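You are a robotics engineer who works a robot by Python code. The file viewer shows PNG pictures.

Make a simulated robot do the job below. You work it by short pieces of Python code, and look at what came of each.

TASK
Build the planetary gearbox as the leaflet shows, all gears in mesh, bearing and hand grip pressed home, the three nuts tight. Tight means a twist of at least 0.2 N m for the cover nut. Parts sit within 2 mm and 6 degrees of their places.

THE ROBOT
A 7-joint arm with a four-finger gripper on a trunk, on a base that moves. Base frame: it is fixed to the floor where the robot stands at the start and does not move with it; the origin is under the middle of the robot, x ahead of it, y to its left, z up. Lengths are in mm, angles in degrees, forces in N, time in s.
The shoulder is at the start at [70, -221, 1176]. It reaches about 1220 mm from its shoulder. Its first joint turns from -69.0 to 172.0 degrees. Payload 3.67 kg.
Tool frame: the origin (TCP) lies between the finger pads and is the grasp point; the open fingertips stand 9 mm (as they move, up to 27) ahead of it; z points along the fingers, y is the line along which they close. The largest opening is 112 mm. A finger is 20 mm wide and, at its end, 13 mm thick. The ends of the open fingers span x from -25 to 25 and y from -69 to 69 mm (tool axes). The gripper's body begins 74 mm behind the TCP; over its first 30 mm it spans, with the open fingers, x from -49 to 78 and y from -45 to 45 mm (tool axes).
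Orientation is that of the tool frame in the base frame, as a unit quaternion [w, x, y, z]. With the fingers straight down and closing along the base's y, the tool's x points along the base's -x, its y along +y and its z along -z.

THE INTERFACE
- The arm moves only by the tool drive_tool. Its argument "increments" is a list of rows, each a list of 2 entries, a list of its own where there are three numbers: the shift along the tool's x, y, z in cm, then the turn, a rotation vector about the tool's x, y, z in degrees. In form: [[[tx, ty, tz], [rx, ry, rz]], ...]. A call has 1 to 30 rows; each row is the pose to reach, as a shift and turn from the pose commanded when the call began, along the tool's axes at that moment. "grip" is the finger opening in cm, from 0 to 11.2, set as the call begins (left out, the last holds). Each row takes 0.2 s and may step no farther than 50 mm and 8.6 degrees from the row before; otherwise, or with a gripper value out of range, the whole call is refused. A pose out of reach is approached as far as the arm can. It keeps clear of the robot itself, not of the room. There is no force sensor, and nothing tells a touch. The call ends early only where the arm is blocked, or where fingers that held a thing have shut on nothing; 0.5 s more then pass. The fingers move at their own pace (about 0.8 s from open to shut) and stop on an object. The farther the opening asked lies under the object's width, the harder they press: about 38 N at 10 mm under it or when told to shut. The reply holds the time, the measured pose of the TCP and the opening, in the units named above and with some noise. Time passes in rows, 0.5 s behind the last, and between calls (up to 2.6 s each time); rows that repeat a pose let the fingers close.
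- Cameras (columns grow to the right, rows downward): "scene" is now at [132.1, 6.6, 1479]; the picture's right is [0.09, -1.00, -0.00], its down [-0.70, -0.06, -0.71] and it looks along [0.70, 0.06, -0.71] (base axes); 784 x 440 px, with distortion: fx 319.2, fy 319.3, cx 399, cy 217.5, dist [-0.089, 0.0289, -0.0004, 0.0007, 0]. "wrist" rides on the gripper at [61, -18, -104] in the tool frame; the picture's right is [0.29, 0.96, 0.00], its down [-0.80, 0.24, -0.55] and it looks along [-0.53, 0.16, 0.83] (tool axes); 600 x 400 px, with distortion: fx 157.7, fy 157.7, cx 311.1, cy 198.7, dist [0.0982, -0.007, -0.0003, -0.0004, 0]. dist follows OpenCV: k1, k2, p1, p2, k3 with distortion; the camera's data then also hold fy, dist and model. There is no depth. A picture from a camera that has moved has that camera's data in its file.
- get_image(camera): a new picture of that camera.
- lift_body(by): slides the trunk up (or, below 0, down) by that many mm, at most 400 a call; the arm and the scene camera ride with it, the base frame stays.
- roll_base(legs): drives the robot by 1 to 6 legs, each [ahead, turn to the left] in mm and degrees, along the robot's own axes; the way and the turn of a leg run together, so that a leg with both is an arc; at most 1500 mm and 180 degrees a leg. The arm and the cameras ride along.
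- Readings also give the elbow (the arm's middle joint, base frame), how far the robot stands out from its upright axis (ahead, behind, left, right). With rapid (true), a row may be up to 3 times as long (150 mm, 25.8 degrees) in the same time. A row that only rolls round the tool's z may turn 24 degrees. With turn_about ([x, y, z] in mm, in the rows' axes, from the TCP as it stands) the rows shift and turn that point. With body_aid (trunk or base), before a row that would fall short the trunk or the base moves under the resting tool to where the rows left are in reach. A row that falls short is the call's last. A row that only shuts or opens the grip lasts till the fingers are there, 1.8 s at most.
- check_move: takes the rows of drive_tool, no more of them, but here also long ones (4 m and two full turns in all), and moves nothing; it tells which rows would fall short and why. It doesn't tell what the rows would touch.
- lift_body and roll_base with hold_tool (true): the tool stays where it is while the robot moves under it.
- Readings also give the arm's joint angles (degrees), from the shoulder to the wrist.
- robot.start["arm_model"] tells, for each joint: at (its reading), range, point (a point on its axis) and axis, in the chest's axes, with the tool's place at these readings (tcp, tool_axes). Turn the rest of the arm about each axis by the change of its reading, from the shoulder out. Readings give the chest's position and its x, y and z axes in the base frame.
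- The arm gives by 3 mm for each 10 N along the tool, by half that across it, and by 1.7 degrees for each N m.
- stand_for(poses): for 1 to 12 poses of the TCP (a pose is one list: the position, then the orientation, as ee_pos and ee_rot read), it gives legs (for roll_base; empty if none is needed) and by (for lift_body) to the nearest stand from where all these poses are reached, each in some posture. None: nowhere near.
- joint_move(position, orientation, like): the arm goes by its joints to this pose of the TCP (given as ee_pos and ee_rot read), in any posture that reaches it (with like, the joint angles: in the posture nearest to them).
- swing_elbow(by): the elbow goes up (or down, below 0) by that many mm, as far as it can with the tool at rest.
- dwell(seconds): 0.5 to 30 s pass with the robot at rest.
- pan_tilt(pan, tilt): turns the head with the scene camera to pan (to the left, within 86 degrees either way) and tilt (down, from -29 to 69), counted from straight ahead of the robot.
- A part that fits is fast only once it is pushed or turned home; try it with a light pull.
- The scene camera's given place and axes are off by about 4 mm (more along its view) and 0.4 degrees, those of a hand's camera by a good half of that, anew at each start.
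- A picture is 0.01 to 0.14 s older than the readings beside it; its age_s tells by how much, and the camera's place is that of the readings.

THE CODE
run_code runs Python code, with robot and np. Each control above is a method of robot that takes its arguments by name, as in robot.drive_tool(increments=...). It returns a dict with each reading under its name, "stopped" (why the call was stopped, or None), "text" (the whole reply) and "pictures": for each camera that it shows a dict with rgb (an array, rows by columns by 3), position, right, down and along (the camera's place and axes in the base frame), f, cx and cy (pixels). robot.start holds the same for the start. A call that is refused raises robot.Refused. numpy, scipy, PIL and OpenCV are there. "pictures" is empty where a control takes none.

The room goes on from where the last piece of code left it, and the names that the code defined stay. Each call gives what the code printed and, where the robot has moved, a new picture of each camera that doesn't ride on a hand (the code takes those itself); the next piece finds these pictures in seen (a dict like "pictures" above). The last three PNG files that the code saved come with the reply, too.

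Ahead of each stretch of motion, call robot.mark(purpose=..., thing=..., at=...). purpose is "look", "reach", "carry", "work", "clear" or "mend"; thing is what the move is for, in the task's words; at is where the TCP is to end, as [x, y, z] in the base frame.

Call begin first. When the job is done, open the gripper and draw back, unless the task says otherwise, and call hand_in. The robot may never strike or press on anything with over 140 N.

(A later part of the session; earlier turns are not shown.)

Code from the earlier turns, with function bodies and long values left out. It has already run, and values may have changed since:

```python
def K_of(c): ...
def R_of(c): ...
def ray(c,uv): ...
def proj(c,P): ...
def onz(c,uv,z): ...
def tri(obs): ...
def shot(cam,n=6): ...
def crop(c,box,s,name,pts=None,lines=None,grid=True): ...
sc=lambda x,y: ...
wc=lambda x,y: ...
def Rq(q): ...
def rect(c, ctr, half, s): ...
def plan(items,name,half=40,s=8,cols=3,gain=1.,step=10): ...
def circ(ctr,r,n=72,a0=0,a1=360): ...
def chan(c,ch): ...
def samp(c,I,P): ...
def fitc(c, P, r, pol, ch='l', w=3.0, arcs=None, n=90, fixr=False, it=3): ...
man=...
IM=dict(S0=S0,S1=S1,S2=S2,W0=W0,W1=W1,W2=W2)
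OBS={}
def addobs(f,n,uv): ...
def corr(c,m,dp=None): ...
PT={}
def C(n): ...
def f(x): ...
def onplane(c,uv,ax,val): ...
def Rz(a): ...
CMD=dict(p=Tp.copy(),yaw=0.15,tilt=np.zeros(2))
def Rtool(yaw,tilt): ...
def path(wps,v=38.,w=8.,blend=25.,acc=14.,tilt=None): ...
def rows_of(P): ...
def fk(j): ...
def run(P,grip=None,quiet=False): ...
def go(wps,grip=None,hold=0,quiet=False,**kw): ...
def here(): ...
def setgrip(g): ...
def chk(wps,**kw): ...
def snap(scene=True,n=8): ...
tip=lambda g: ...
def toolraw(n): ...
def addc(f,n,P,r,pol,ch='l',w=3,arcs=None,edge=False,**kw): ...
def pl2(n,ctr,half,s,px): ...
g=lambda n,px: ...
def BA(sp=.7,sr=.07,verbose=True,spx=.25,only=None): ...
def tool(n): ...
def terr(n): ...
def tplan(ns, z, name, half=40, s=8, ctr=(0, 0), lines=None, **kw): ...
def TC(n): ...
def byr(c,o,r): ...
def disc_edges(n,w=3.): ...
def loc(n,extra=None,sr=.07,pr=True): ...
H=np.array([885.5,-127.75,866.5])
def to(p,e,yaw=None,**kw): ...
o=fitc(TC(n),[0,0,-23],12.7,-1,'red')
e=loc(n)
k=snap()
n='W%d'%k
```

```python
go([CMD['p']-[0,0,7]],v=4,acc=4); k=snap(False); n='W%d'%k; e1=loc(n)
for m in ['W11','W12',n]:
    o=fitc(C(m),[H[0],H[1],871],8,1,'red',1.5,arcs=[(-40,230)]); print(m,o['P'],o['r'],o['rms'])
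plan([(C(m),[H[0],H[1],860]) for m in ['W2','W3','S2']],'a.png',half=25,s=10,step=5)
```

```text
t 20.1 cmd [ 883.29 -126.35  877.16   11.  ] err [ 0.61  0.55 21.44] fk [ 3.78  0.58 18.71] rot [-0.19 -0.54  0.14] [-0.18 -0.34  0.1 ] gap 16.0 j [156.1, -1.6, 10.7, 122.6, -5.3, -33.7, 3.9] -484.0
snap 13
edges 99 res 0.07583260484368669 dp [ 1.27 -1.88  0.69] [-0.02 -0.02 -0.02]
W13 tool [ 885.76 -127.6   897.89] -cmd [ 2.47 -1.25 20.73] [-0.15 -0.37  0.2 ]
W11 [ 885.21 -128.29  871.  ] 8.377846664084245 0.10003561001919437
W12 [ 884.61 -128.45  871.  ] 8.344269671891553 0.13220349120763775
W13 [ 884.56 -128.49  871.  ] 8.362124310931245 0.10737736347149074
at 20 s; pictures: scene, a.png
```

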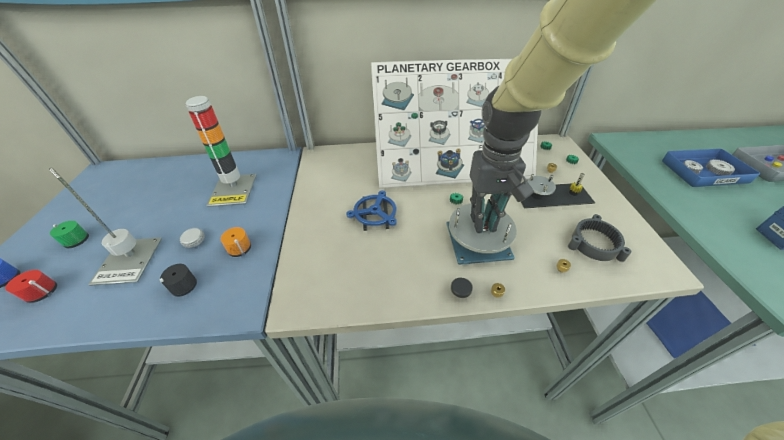

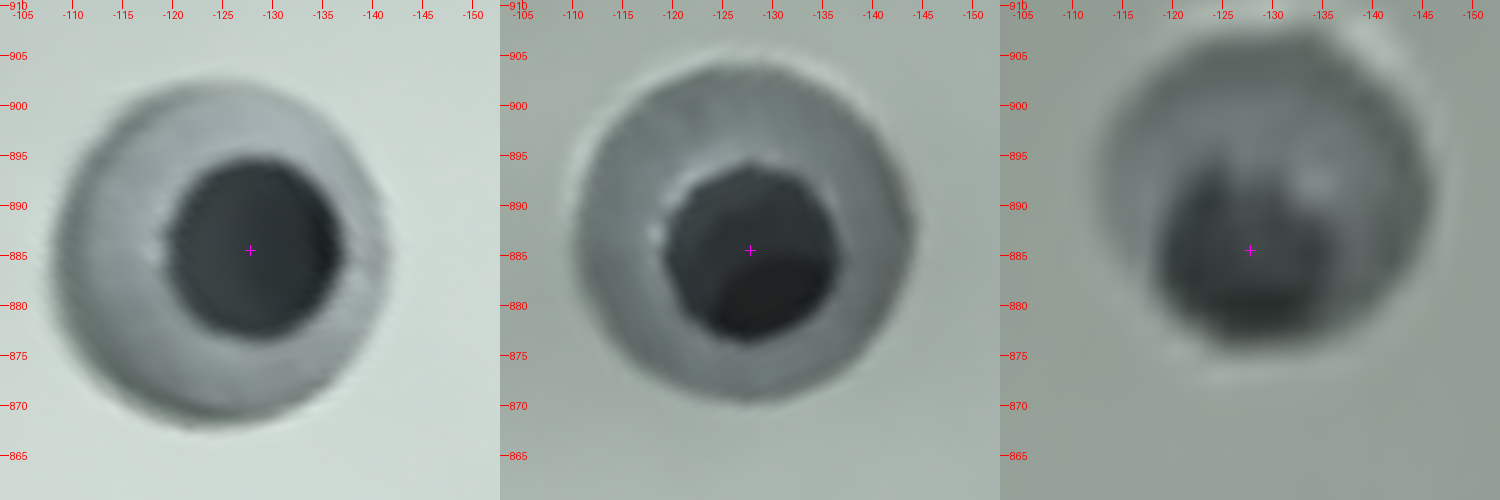

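```python
P,_=tri([(C(n),uv) for n,uv in man['car'].items()]); print(P,_)
for n in ['W1','W2','S4']:
    o=fitc(C(n),P,34,-1,'l',4,arcs=[(100,270)]); print(n,o['P'],o['r'],o['rms'])
plan([(C(m),P) for m in ['W1','W2','S4']],'a.png',half=50,s=5,step=10)
# leaflet corners
for nm,ob in [('BR',[('S4',(535.5,178.5)),('W1',wc(540,348)),('W2',wc(513,401))]),('TR',[('S4',(540,57)),('S0',sc(790,113))]),('TL',[('S4',(370,61)),('S0',sc(180,130))]),('BL',[('S4',(378.3,186.5)),('S0',sc(205,585))])]:
    print(nm,*tri([(C(n),uv) for n,uv in ob]))
for nm,uv,z in [('g2',(572.8,156.3),831),('g3',(546.5,142.3),831),('n3',(552.7,164.7),836),('sun',(577,184.5),845)]: print(nm,onz(C('S4'),uv,z))
```

```text
[1048.76 -291.07  857.89] [array([0.31, 0.05]), array([ 0.47, -0.1 ]), array([-0.06,  0.22])]
W1 [1048.04 -290.34  857.89] 34.06020414948893 0.14314431604908862
W2 [1046.78 -289.65  857.89] 33.793321958540204 0.29016242940506487
S4 [1042.8  -286.8   857.89] 34.49671805158195 0.21275526811594858
BR [1130.05 -304.47  812.67] [array([-0.46, -0.35]), array([-0.19, -0.04]), array([-0.19, -0.51])]
TR [1262.14 -269.94 1084.43] [array([0.11, 0.31]), array([-0.09, -0.22])]
TL [1163.69  136.58 1091.5 ] [array([ 0.1 , -0.13]), array([-0.07,  0.09])]
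BL [1053.87  114.09  813.08] [array([0.24, 0.16]), array([-0.18, -0.12])]
g2 [1222.41 -429.55  831.  ]
g3 [1291.37 -369.69  831.  ]
n3 [1165.38 -354.38  836.  ]
sun [1070.88 -389.17  845.  ]
at 20 s; pictures: a.png
```

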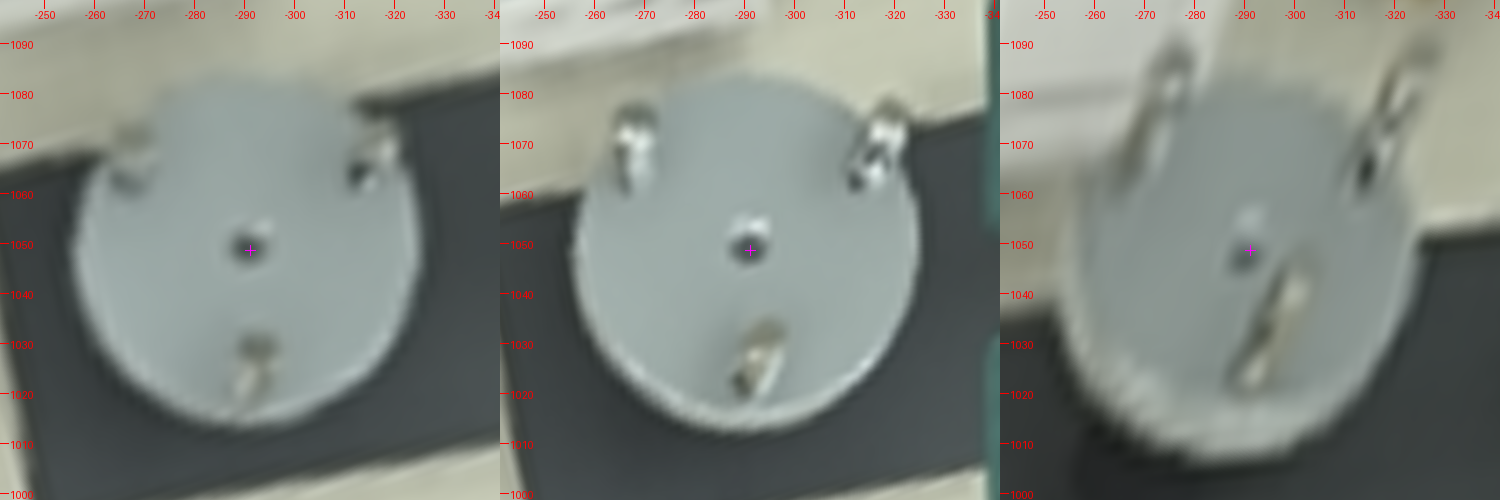

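```python
robot.mark(purpose='clear',thing='bearing',at=[885.5,-127.7,955])
to([H[0],H[1],956],e,v=25,acc=12); k=snap(); n='W%d'%k; loc(n)
for m in ['W10','W11','W13',n]:
    o=fitc(C(m),[H[0],H[1],869],12.7,-1,'red',2.5,arcs=[(-15,30),(165,225)]); c=C(m); d=o['P']-c['position']; t=np.dot(H[:2]-c['position'][:2],d[:2])/np.dot(d[:2],d[:2]); print(m,o['P'],o['r'],o['rms'],'on axis',c['position']+t*d)
m='S%d'%k; o=fitc(C(m),[H[0],H[1],869],12.7,-1,'red',2.5); c=C(m); d=o['P']-c['position']; t=np.dot(H[:2]-c['position'][:2],d[:2])/np.dot(d[:2],d[:2]); print(m,o['P'],o['r'],o['rms'],'on axis',c['position']+t*d)
robot.mark(purpose='reach',thing='planet carrier',at=[1050,-291,880])
go([(915,-160,975,15),(1030,-272,950,28),(1047,-290,910,30)],grip=86,blend=40); k=snap(); n='W%d'%k; terr(n)
crop(IM[n],(130,40,480,290),4,'a.png')
plan([(C(n),[1050,-291,857])],'b.png',half=50,s=8,step=10)
crop(IM['S%d'%k],(440,130,610,260),8,'c.png')
```

```text
t 21.8 cmd [ 883.29 -126.35  957.16   11.  ] err [ 1.21 -0.55  0.34] fk [1.4  0.73 0.44] rot [ 0.01 -0.29  0.14] [-0.09 -0.36  0.05] gap 16.0 j [161.7, -0.4, 11.3, 121.2, -4.8, -40.8, 3.6] -484.0
snap 14
edges 102 res 0.09831501657971554 dp [ 0.67 -0.27  1.03] [ 0.   -0.03 -0.  ]
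W14 tool [ 885.68 -127.47  957.23] -cmd [ 2.39 -1.12  0.07] [-0.01 -0.32  0.17]
W10 [ 887.54 -126.72  869.  ] 13.292793261739742 0.03889556755640022 on axis [ 885.48 -127.71  873.55]
W11 [ 885.97 -127.36  869.  ] 12.781699823870333 0.06305915404691209 on axis [ 885.44 -127.62  870.33]
W13 [ 885.46 -127.66  869.  ] 12.767638094364026 0.08162605302433334 on axis [ 885.46 -127.66  869.  ]
W14 [ 885.52 -128.15  869.  ] 12.860679287944336 0.03998262900883098 on axis [ 885.66 -128.08  868.51]
S14 [ 885.48 -127.53  869.  ] 13.69938501104153 0.3108855147812344 on axis [ 885.56 -127.55  868.93]
t 24.2 cmd [1047. -290.  910.   30.] err [ 1.9 -0.2 -0.9] fk [ 2.17  0.32 -0.82] rot [-0.11  0.17  0.27] [-0.16  0.08  0.15] gap 85.9 j [145.0, 13.4, 4.6, 99.2, -18.6, -47.8, -21.1] -484.0
snap 15
W15 tool [1048.9  -290.14  908.67] -cmd [ 1.9  -0.14 -1.33] [-0.14  0.16  0.33]
at 24 s; pictures: scene, a.png, b.png, c.png
```

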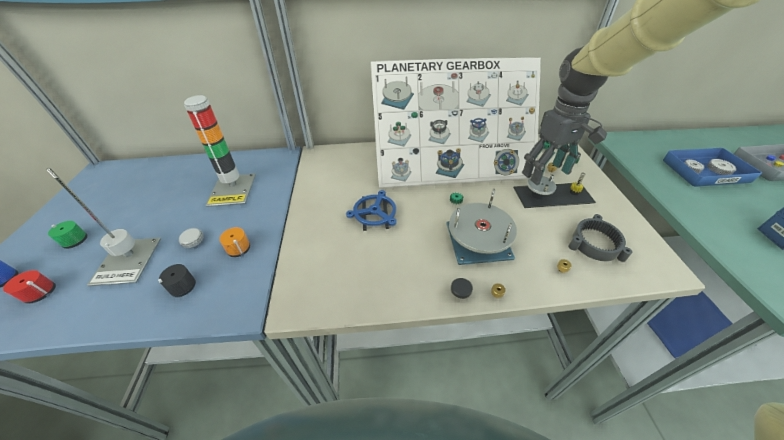

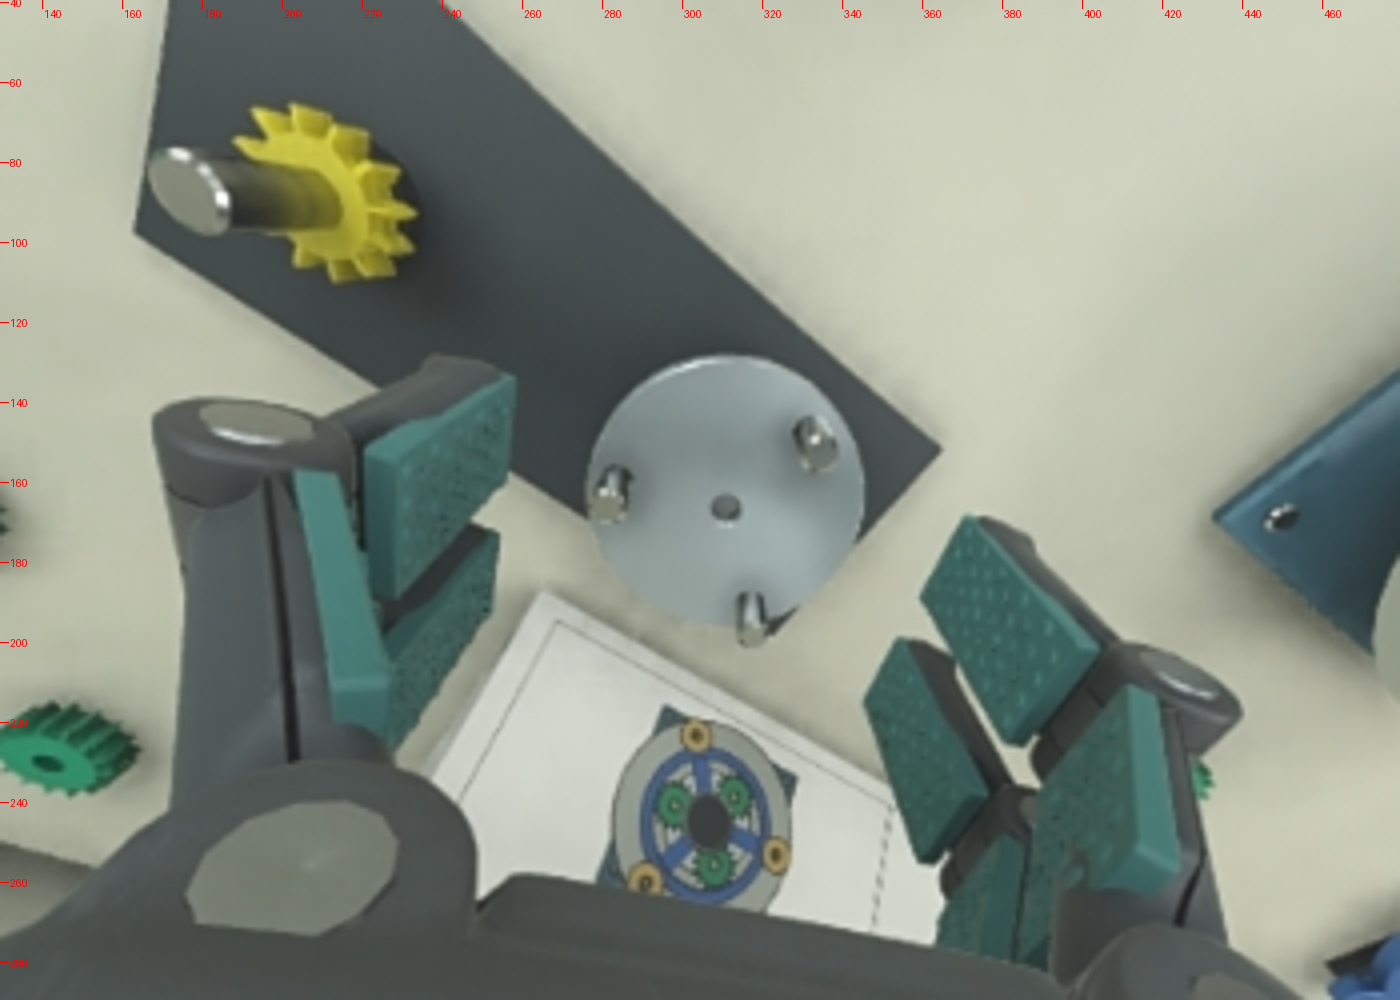

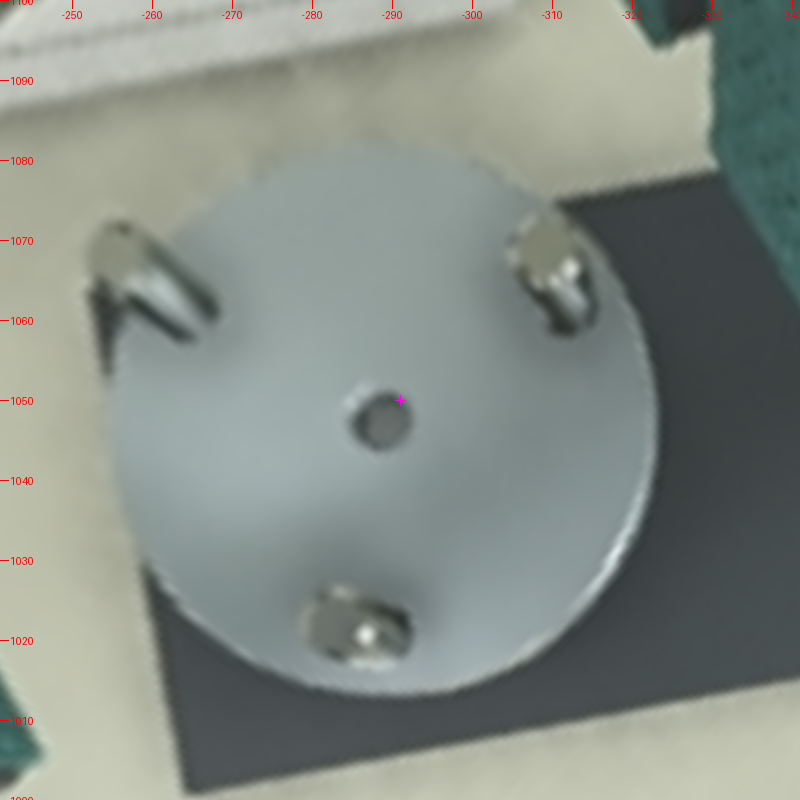

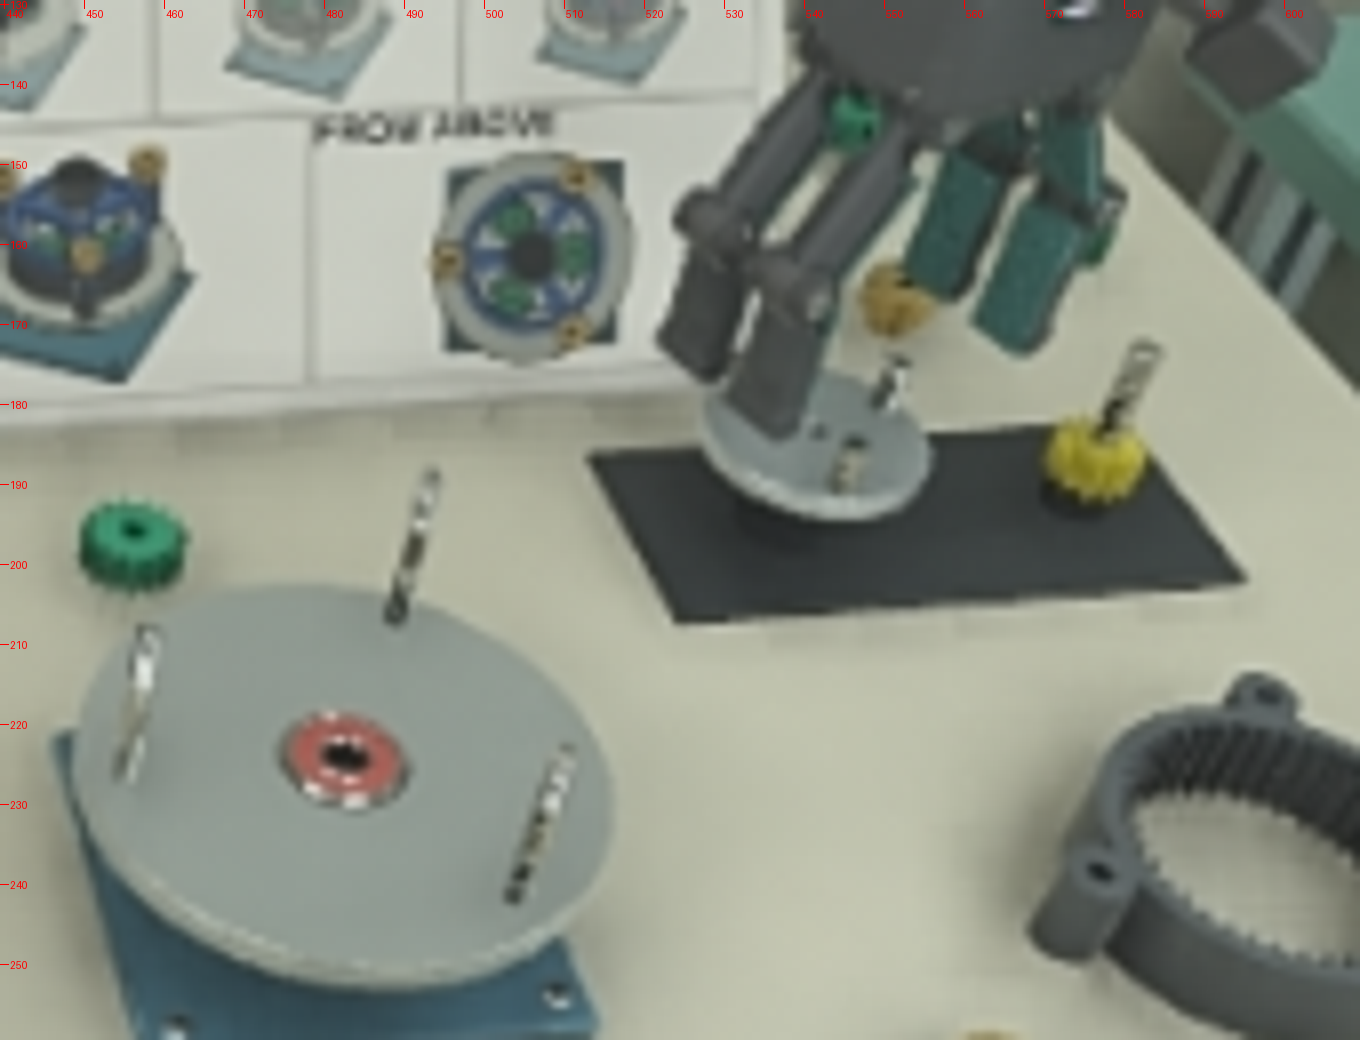

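```python
addobs('mat1','W15',(365,151.7)); addobs('mat1','S4',(512.6,186.3)); addobs('mat1','W2',(292,190.5))
del OBS['mat1']
addobs('matFL','W15',(365,151.7)); addobs('matFL','S4',(523.8,207.5)); addobs('matFL','W2',(293.2,153.3)); addobs('matFL','W1',(297.7,136.2))
addobs('matBR','W15',(162.5,97.2))
for n in ['W15','W2','W1']: addc('car',n,[1048,-290,857],3.5,1,'l',2)
addc('suntop','W15',onz(C('W15'),(176.5,87.5),880),4.5,-1,'l',2); addobs('suntop','S4',(582.8,173))
addc('g3','W15',onz(C('W15'),(141,230.2),831),3.5,1,'l',2.5); addobs('g3','S4',(546.7,142.6)); addobs('g3','W1',wc(482,425))
BA(verbose=2)
crop(IM['W15'],(0,0,600,400),2,'a.png')
plan([(C('W15'),[PT['suntop'][0],PT['suntop'][1],846]),(C('W7'),PT['g1']),(C('W15'),PT['g3'])],'b.png',half=22,s=12,step=5)
```

```text
car W15 [1047.21 -288.91  857.  ] 3.65 0.1 90
car W2 [1049.48 -291.15  857.  ] 3.03 0.11 90
car W1 [1049.3  -290.86  857.  ] 2.62 0.16 90
suntop W15 [1067.59 -388.43  880.  ] 5.19 0.07 90
g3 W15 [1291.06 -370.54  831.  ] 4.11 0.09 90
cost 97.1 W [ 1.51 -0.56  6.35  0.2  -0.01  0.11] [0.3  0.3  0.3  0.09 0.09 0.1 ] S [ 3.93  0.79 -0.39  0.26  0.02  0.01] {'disc': np.float64(69.09619001771306)}
S0 dpw [ 0.    0.04 -0.  ] [ 0. -0.  0.] hous(-0.3,0.1) bear(-0.1,-0.1)
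S1 dpw [-0.03  0.01 -0.05] [ 0.    0.01 -0.  ] hous(-0.0,-0.1) bear(0.0,0.0) g1(-0.1,0.0) n2(-0.0,0.1) ear1(-0.1,-0.2) ear2(0.0,0.6) ear3(-0.1,0.1) cov(0.2,0.2)
S2 dpw [-0.   -0.02  0.02] [-0. -0.  0.] hous(0.0,0.1) bear(0.0,0.0) g1(0.1,-0.2) n2(-0.0,-0.0) ear1(0.1,0.1) ear2(-0.1,-0.3) ear3(0.1,-0.0) cov(-0.2,-0.0) stC(-0.0,-0.3) stB(0.1,0.2) stA(0.0,0.3)
S4 dpw [ 0.03 -0.03  0.04] [-0.   -0.01 -0.  ] cear1(0.0,-0.1) matFL(0.2,-0.1) suntop(-0.3,-0.1) g3(0.4,-0.1)
W0 dpw [-0.03  0.37  0.08] [0.03 0.   0.03] hous(0.0,0.0) bear(0.0,0.0) g1(0.1,-0.1) n2(-0.0,0.1) ear1(0.0,-0.1)
W1 dpw [-0.65  0.54  0.35] [ 0.01  0.02 -0.  ] hous(-0.0,-0.1) bear(-0.1,-0.1) g1(-0.1,0.0) n2(-0.0,-0.0) ear1(0.1,-0.2) ear2(0.1,-0.0) ear3(-0.0,0.0) cov(-0.0,-0.0) hole(0.1,-0.1) stB(0.3,0.2) boltA(-0.2,0.2) boltB(-0.0,-0.0) matFL(0.2,-0.3) car(0.0,-0.2) g3(0.0,0.4) disc[-0.03 0.23]
W15 dpw [ 0.84 -0.11 -0.49] [ 0.01  0.01 -0.01] matFL(-0.1,0.2) car(-0.0,0.0) suntop(-0.0,-0.0) g3(0.1,-0.1)
W2 dpw [ 0.85  0.08 -0.38] [-0.04 -0.05  0.05] hous(-0.1,-0.1) bear(0.0,-0.1) g1(0.0,-0.0) ear1(-0.1,0.1) ear2(-0.1,0.1) cov(0.0,0.1) hole(-0.0,0.0) stC(-0.1,0.0) stB(0.1,0.0) stA(-0.1,-0.2) boltA(0.1,-0.1) boltB(0.0,0.0) cear1(-0.0,-0.0) matFL(0.0,-0.1) car(0.0,0.1) disc[-0.05 0.27]
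W3 dpw [-0.96 -0.55  0.17] [-0.04  0.02  0.  ] hous(-0.1,0.1) bear(-0.2,-0.1) g1(-0.0,-0.1) hole(0.0,0.0) stC(0.1,-0.1) stB(-0.2,-0.0) stA(0.0,0.3) disc[-0.05 0.16]
W4 dpw [-0.04 -0.26  0.27] [ 0.02 -0.01 -0.05] bear(0.2,0.3) cear1(0.0,-0.1) disc[-0.03 0.27]
hous [ 884.98 -127.83  866.44] [0.58 0.6  0.77]
bear [789.7  -11.25 827.14] [0.66 0.7  0.8 ]
g1 [1014.11  -83.64  831.49] [0.85 0.72 1.03]
n2 [ 820.57 -292.03  836.8 ] [0.66 0.71 0.93]
ear1 [ 883.2  -332.58  845.13] [0.64 0.71 0.96]
ear2 [ 955.89 -402.12  846.19] [0.77 0.95 1.28]
ear3 [ 859.34 -430.75  845.01] [0.76 0.91 1.11]
cov [951.63 108.99 832.46] [0.85 0.95 1.03]
hole [ 885.   -127.81  859.42] [0.59 0.65 1.04]
stC [ 841.33 -165.4   920.22] [0.52 0.52 0.66]
stB [873.81 -70.78 918.44] [0.56 0.63 0.71]
stA [ 939.31 -146.96  919.32] [0.61 0.57 0.75]
boltA [ 943.61 -167.71  829.37] [1.18 1.91 7.5 ]
boltB [ 844.54 -185.59  824.39] [1.15 1.16 5.33]
cear1 [914.69  63.53 833.13] [0.8  0.83 0.89]
matFL [1000.02 -247.95  819.78] [0.69 0.69 0.98]
car [1046.86 -290.34  860.84] [0.78 0.68 1.34]
suntop [1065.64 -386.16  885.1 ] [1.04 0.99 1.55]
g3 [1286.31 -370.08  833.61] [2.71 1.1  1.9 ]
disc [ 885.14 -127.83  867.04] [0.57 0.59 0.64]
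at 24 s; pictures: a.png, b.png
```

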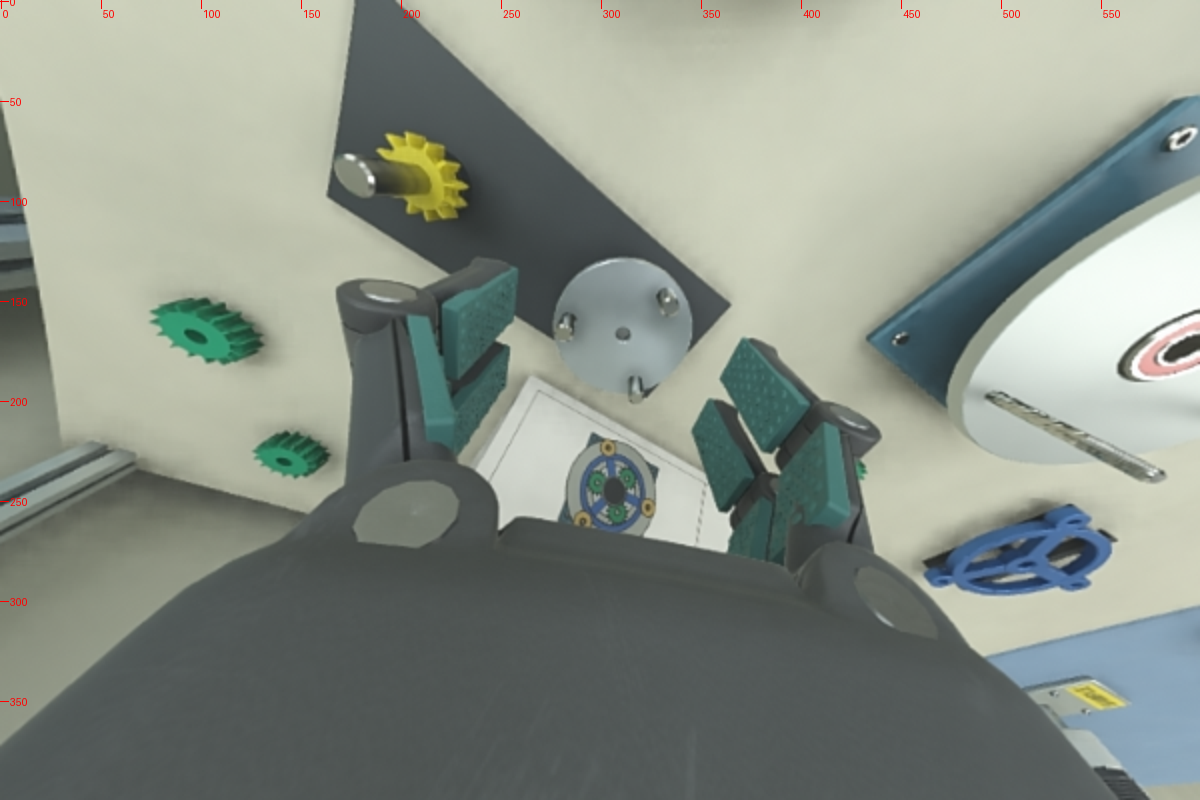

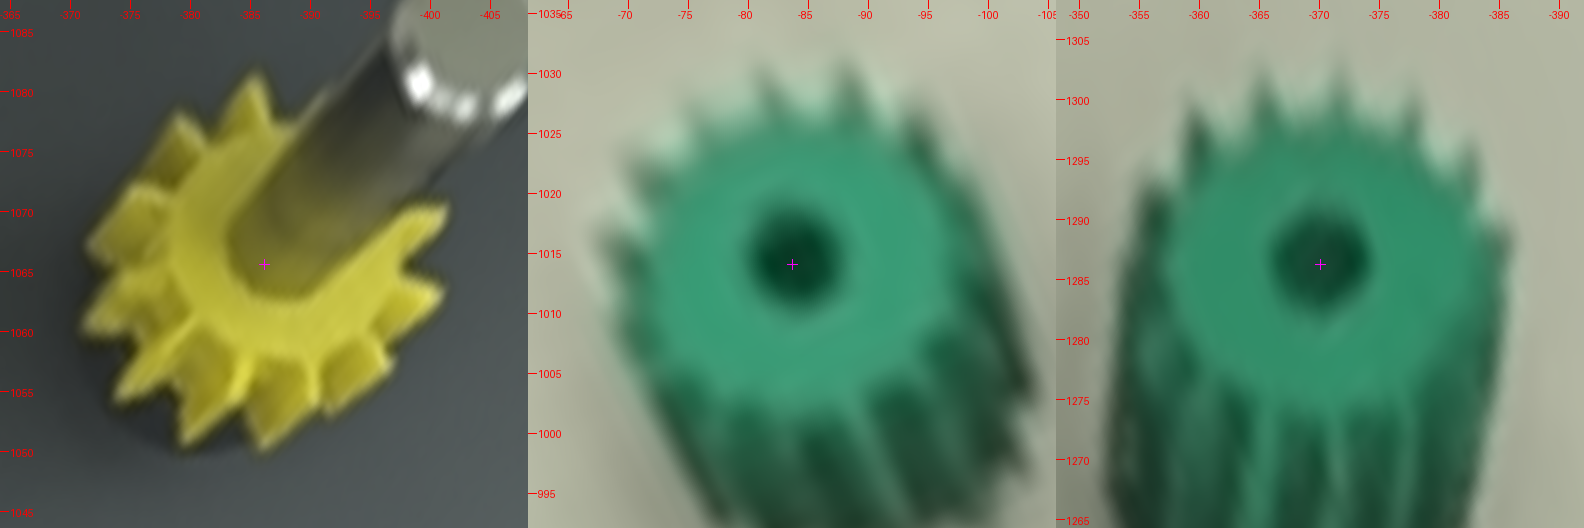

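```python
H=np.array([885.05,-127.83,867.0])
P=np.array([1047,-290.3,860.])
for n,arcs in [('W15',[(125,280)]),('W2',[(100,165),(195,280)]),('S4',[(110,250)])]:
    o=fitc(C(n),P-[0,0,4],33.5,-1,'l',3,arcs=arcs); print(n,'lower',o['P'],o['r'],o['rms'])
for n in ['W15','W2','W1','S4']:
    o=fitc(C(n),P,33.6,1,'yel',3,arcs=[(-25,25)]+([(85,115)] if n=='W15' else []),fixr=True); print(n,'upper',o['P'],o['r'],o['rms'])
plan([(C(m),P,[circ(P,33.6),circ(P-[0,0,5],33.6,30,90,270)]+[circ(P+[26.4*np.cos(a),26.4*np.sin(a),h],3.3,12) for a in np.radians([60,180,300]) for h in (0,18)]) for m in ['W15','W2','S4']],'a.png',half=45,s=6,step=10)
e=terr('W15')
```

```text
W15 lower [1047.91 -289.06  856.  ] 34.23025498131159 0.10992694216292875
W2 lower [1049.4  -290.26  856.  ] 34.9526677559739 0.2524216392837957
S4 lower [1043.55 -287.69  856.  ] 33.74207305058219 0.14714112302436888
W15 upper [1047.36 -290.11  860.  ] 33.6 0.09474620818391699
W2 upper [1048.23 -289.93  860.  ] 33.6 0.18033614167357115
W1 upper [1116.54 -293.48  860.  ] 33.6 0.1092803104995923
S4 upper [1046.5 -289.4  860. ] 33.6 0.5799548666349139
W15 tool [1049.7  -290.32  908.17] -cmd [ 2.7  -0.32 -1.83] [-0.12  0.2   0.3 ]
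at 24 s; pictures: a.png
```

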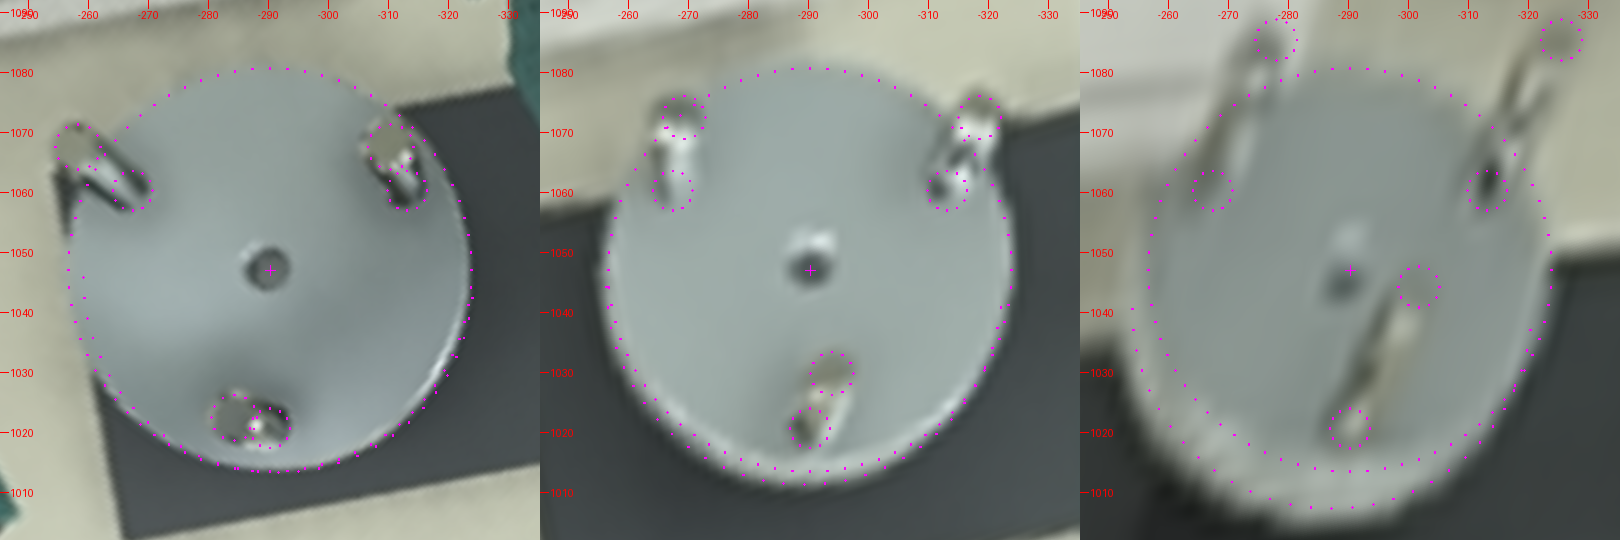

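```python
robot.mark(purpose='reach',thing='planet carrier',at=[1047.5,-290,878.3])
to([1047.5,-290,878.3],e-[.6,0,0],yaw=29.7,grip=77,tilt=(.2,.1),v=16,acc=8); k=snap(False); n='W%d'%k; terr(n)
def carfit(n):
    c=TC(n); o=fitc(c,[0,0,-19.3],33.8,0,'l',3,arcs=[(125,235),(-15,15)]); print(o['P'],o['r'],o['rms'],byr(c,o,33.8))
    o=fitc(c,[0,0,-19.3],3.6,1,'l',2); print(o['P'],o['r'],o['rms'])
carfit(n)
tplan([n],-19.3,'a.png',half=50,s=8,lines=[circ([0,0,-19.3],33.8)])
```

```text
t 25.4 cmd [1045.4  -289.68  880.13   29.7 ] err [ 0.8   1.18 -1.63] fk [ 1.36  1.27 -0.61] rot [-0.2  -0.1   0.07] [-0.24 -0.14  0.02] gap 77.1 j [143.2, 13.1, 4.2, 100.4, -18.8, -44.3, -20.4] -484.0
snap 16
W16 tool [1046.82 -289.39  877.75] -cmd [ 1.42  0.29 -2.37] [ 0.12 -0.2   0.17]
[ -3.51  -0.11 -19.3 ] 30.884635227531103 0.08124947674928862 [  1.63   1.35 -30.41]
[  0.16  -0.01 -19.3 ] 3.5482938724734083 0.06899489059464559
at 25 s; pictures: scene, a.png
```

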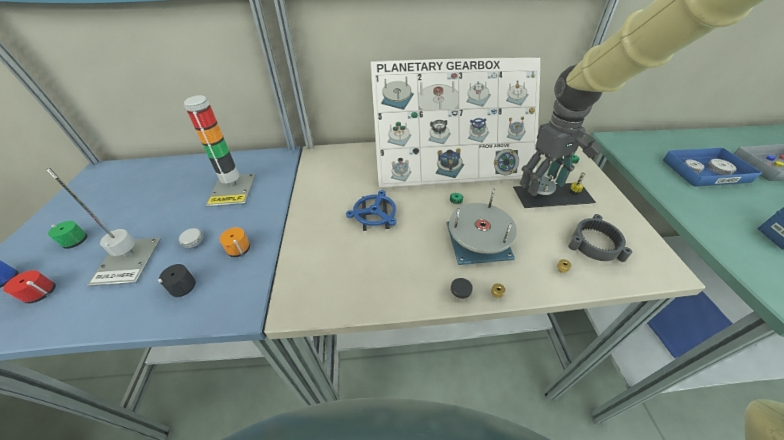

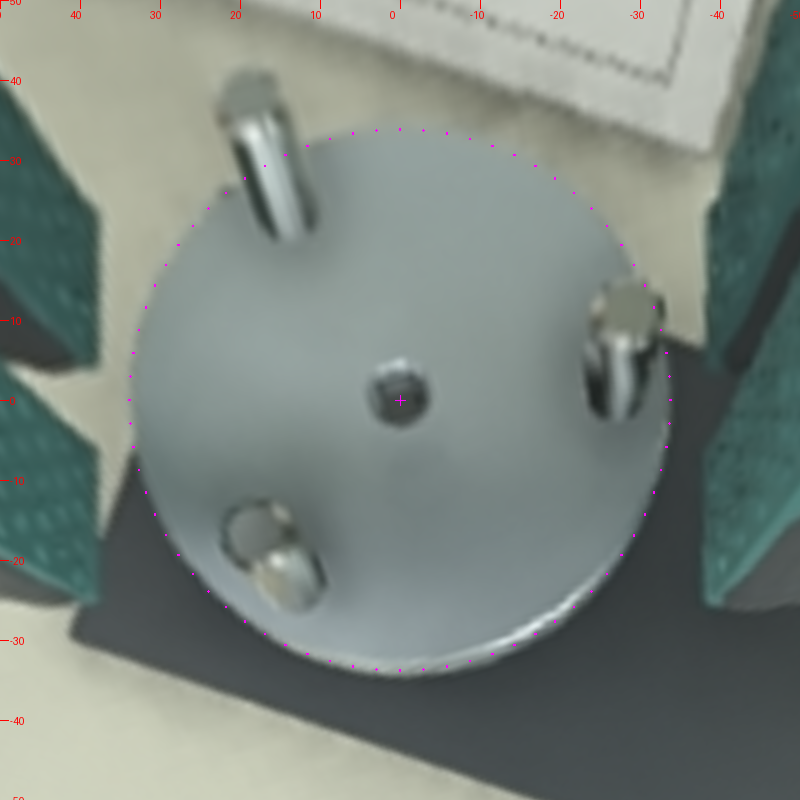

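```python
setgrip(57)
robot.mark(purpose='carry',thing='planet carrier',at=[885,-127.8,897])
p=CMD['p'].copy()
go([p+[0,0,95],(1000,-240,1003,24),(883,-126.7,1003,10.8),(882.5,-126.7,952,10.7)],blend=35,acc=10,tilt=(.15,.5)); k=snap(); n='W%d'%k; e=loc(n)
o=fitc(TC(n),[0,0,-19.3],3.6,1,'l',2); print(o['P'],o['r'],o['rms'])
tplan([n],-19.3,'a.png',half=50,s=8,lines=[circ([0,0,-19.3],33.8)])
p,R=tool(n); m='S%d'%k
crop(IM[m],(450,150,540,250),11,'c.png',pts=proj(C(m),[p-[0,0,z] for z in (19.3,40,45,50,55,60)]))
```

```text
t 25.9 cmd [1045.4  -289.68  880.13   29.7 ] err [ 1.5   0.38 -0.53] fk [ 1.17  1.86 -1.71] rot [ 0.02 -0.04  0.1 ] [-0.1  -0.06  0.14] gap 66.6 j [143.1, 13.2, 4.3, 100.4, -18.8, -44.3, -20.5] -484.0
t 29.2 cmd [ 882.5 -126.7  952.    10.7] err [0.3 0.4 0.1] fk [ 0.57  0.96 -0.92] rot [ 0.    0.32 -0.03] [-0.01  0.14 -0.12] gap 66.6 j [161.1, -0.6, 11.1, 121.3, -4.2, -40.7, 3.5] -484.0
snap 17
edges 68 res 0.1224758306660197 dp [-0.07 -2.22  1.  ] [-0.05 -0.   -0.02]
W17 tool [ 884.16 -128.11  950.58] -cmd [ 1.66 -1.41 -1.42] [ 0.13  0.4  -0.  ]
[  0.5   -0.06 -19.3 ] 3.4915437189670864 0.10783516356800416
at 29 s; pictures: scene, a.png, c.png
```

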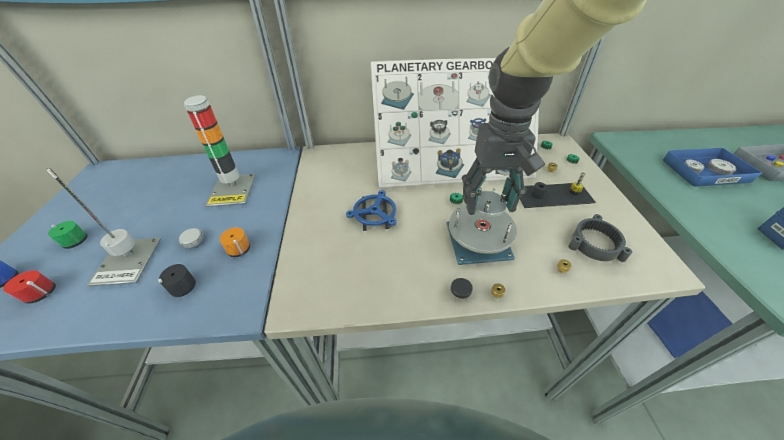

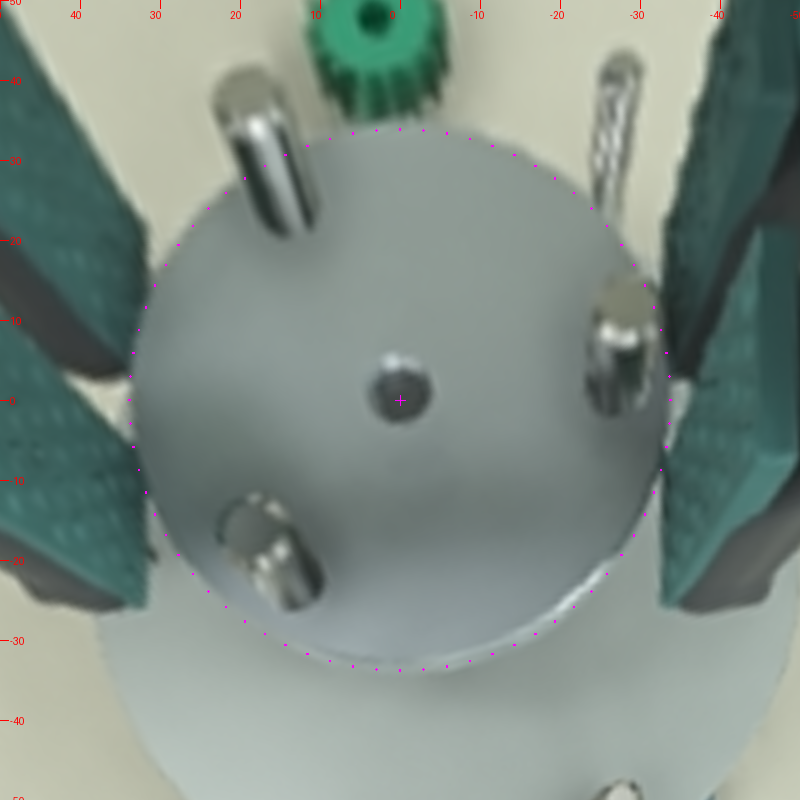

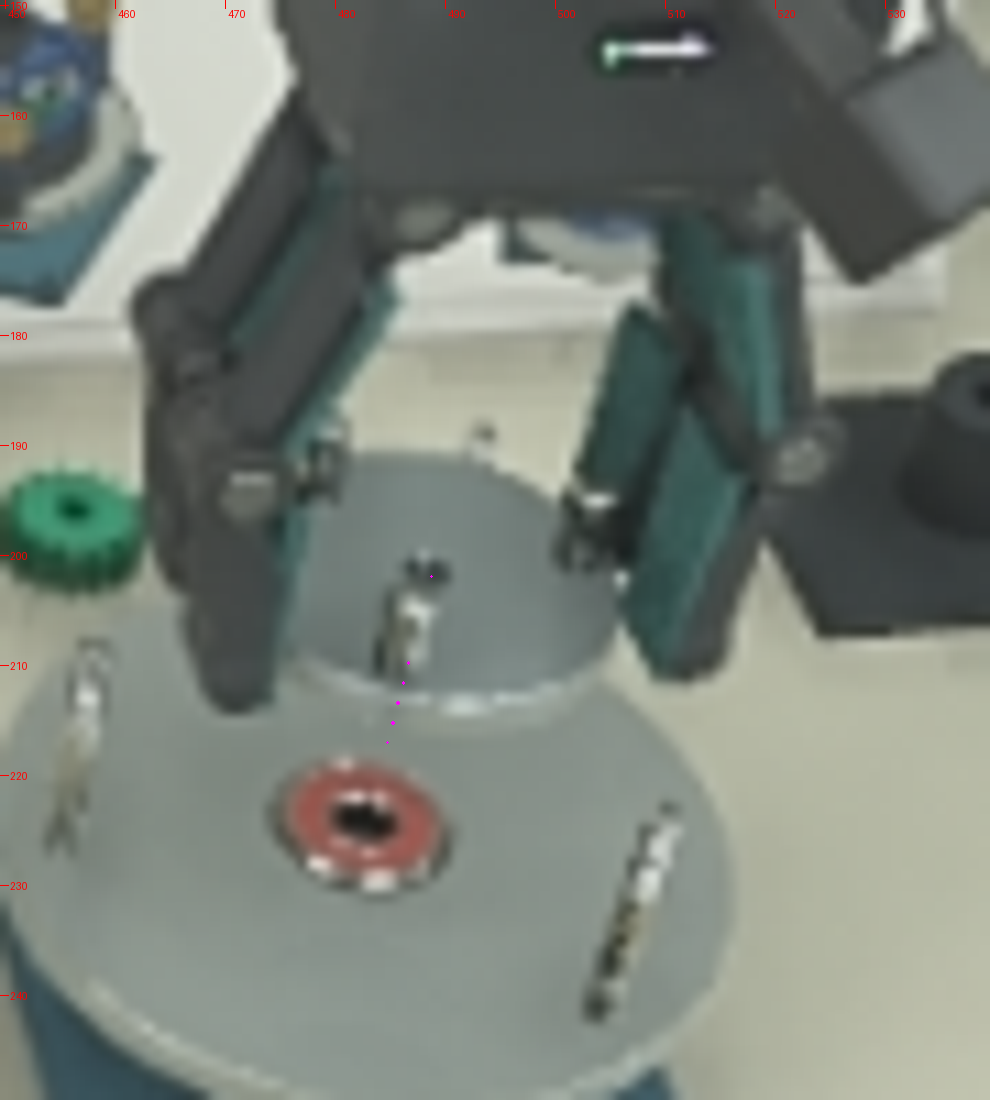

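```python
to([H[0]-.3,H[1],920],e,tilt=(.1,.25),v=14,acc=7); k=snap(); n='W%d'%k; e=loc(n)
crop(IM[n],(190,60,430,280),5,'a.png')
crop(IM['S%d'%k],(440,160,530,260),9,'c.png')
```

```text
t 30.2 cmd [ 883.09 -126.42  921.42   10.7 ] err [ 1.81 -0.08 -0.82] fk [ 1.4   0.59 -0.54] rot [ 0.11 -0.   -0.15] [ 0.03  0.05 -0.11] gap 66.6 j [158.5, -1.2, 10.8, 122.2, -4.4, -36.8, 3.6] -484.0
snap 18
edges 98 res 0.09879480990419125 dp [ 1.01 -1.7   2.01] [-0.03 -0.04 -0.02]
W18 tool [ 885.33 -127.87  920.9 ] -cmd [ 2.24 -1.45 -0.52] [ 0.21  0.02 -0.03]
at 30 s; pictures: scene, a.png, c.png
```

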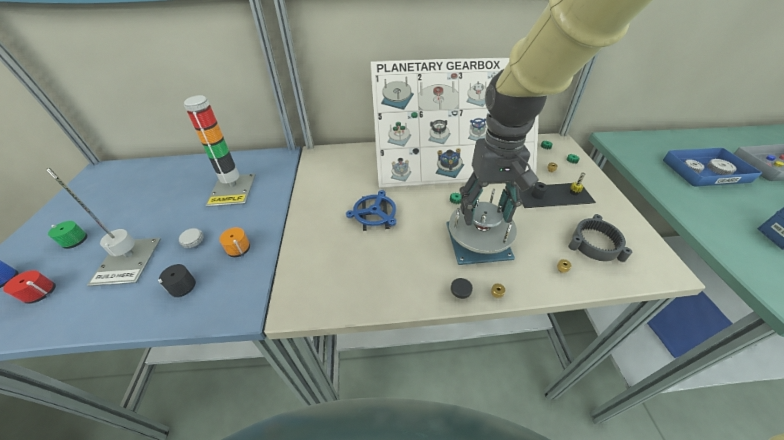

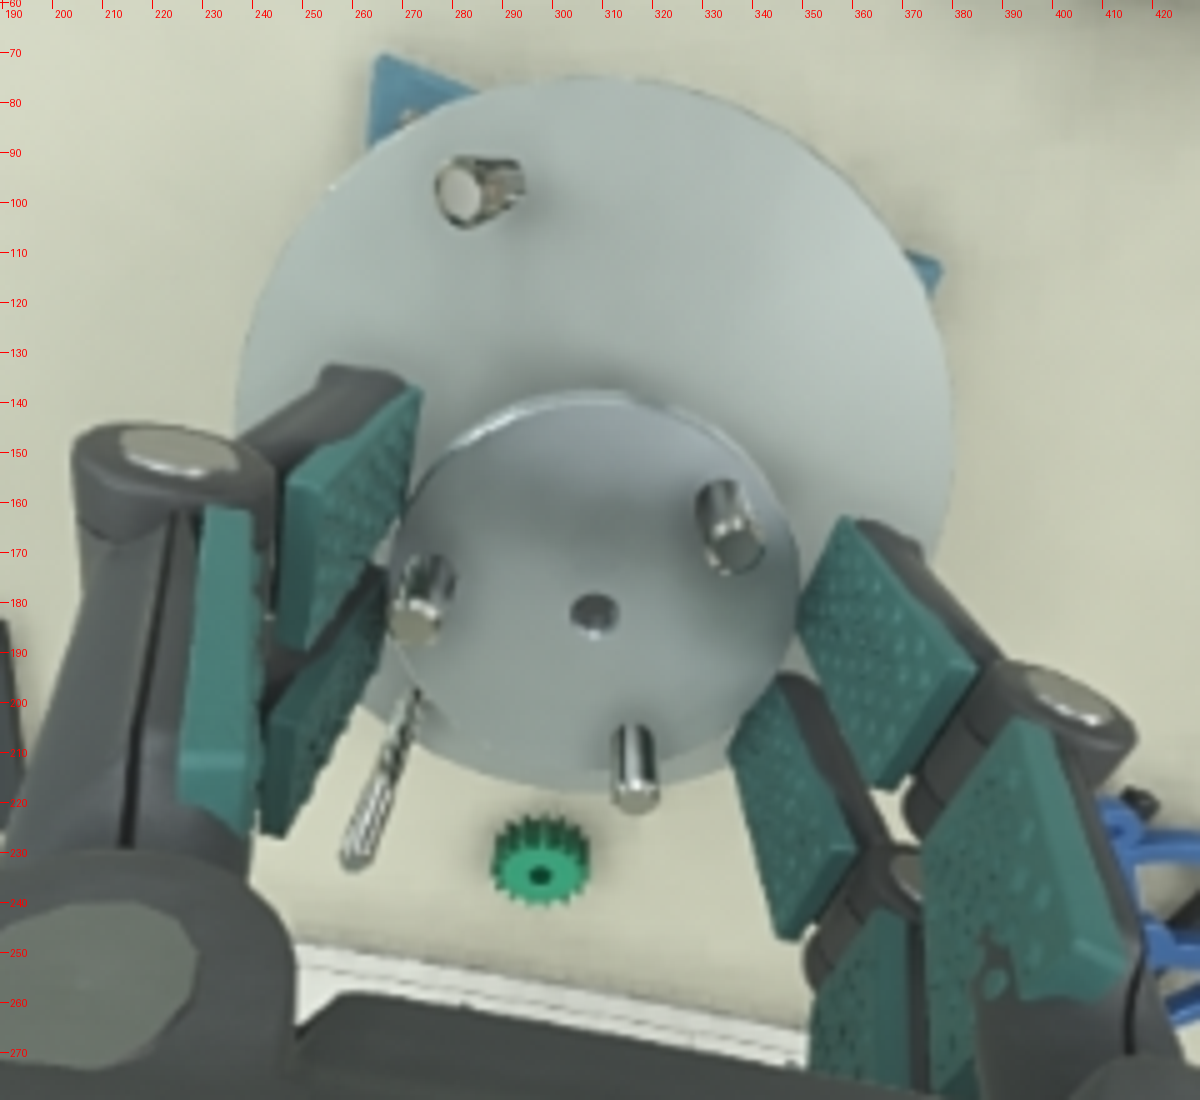

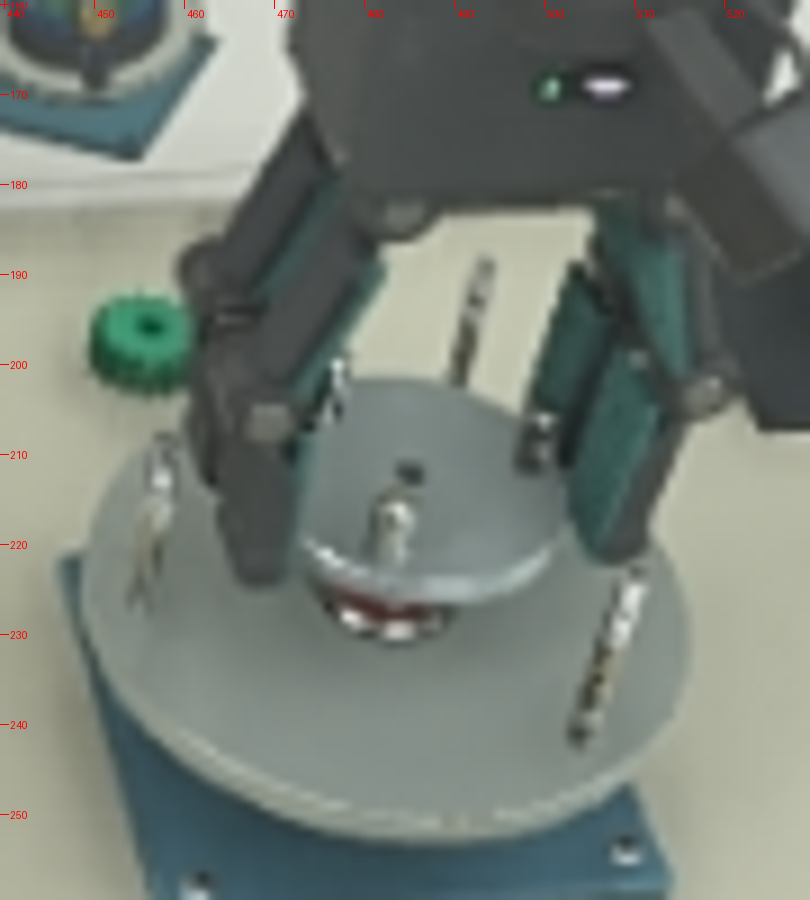

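```python
to([H[0]-.2,H[1]-.1,906],e,tilt=(0,.25),v=5,acc=4); k=snap(False); n='W%d'%k; e1=loc(n)
if e1[2]<.7:
    to([H[0]-.2,H[1]-.1,894.5],e1,v=4,acc=4); k=snap(); n='W%d'%k; e2=loc(n)
    crop(IM['S%d'%k],(440,160,530,260),9,'c.png')
o=fitc(TC(n),[0,0,-19.3],3.6,1,'l',2); print(o['P'],o['r'],o['rms'])
crop(IM[n],(190,60,430,280),5,'a.png')
```

```text
t 31.4 cmd [ 882.61 -126.48  906.52   10.7 ] err [ 0.99 -0.02 -0.32] fk [ 1.22  0.77 -0.69] rot [ 0.33 -0.1  -0.15] [ 0.22 -0.02 -0.03] gap 66.6 j [157.2, -1.4, 10.7, 122.7, -4.5, -34.9, 3.6] -484.0
snap 19
edges 101 res 0.10256727226610007 dp [ 0.47 -2.23  1.08] [-0.04 -0.01 -0.02]
W19 tool [ 884.33 -128.02  905.62] -cmd [ 1.72 -1.54 -0.9 ] [ 0.18  0.06 -0.01]
t 32.3 cmd [ 883.13 -126.39  895.4    10.7 ] err [ 0.27 -0.51  1.1 ] fk [ 0.05  0.65 -0.18] rot [ 0.21 -0.   -0.15] [ 0.2   0.21 -0.04] gap 66.6 j [156.2, -1.6, 10.6, 122.9, -4.5, -33.9, 3.6] -484.0
snap 20
edges 92 res 0.09083384186787224 dp [ 0.78 -0.71 -0.29] [-0.02 -0.01 -0.01]
W20 tool [ 884.34 -128.02  896.  ] -cmd [ 1.21 -1.63  0.6 ] [0.24 0.14 0.06]
[  0.52  -0.04 -19.3 ] 3.5242417828298342 0.16619650088980564
at 32 s; pictures: scene, c.png, a.png
```

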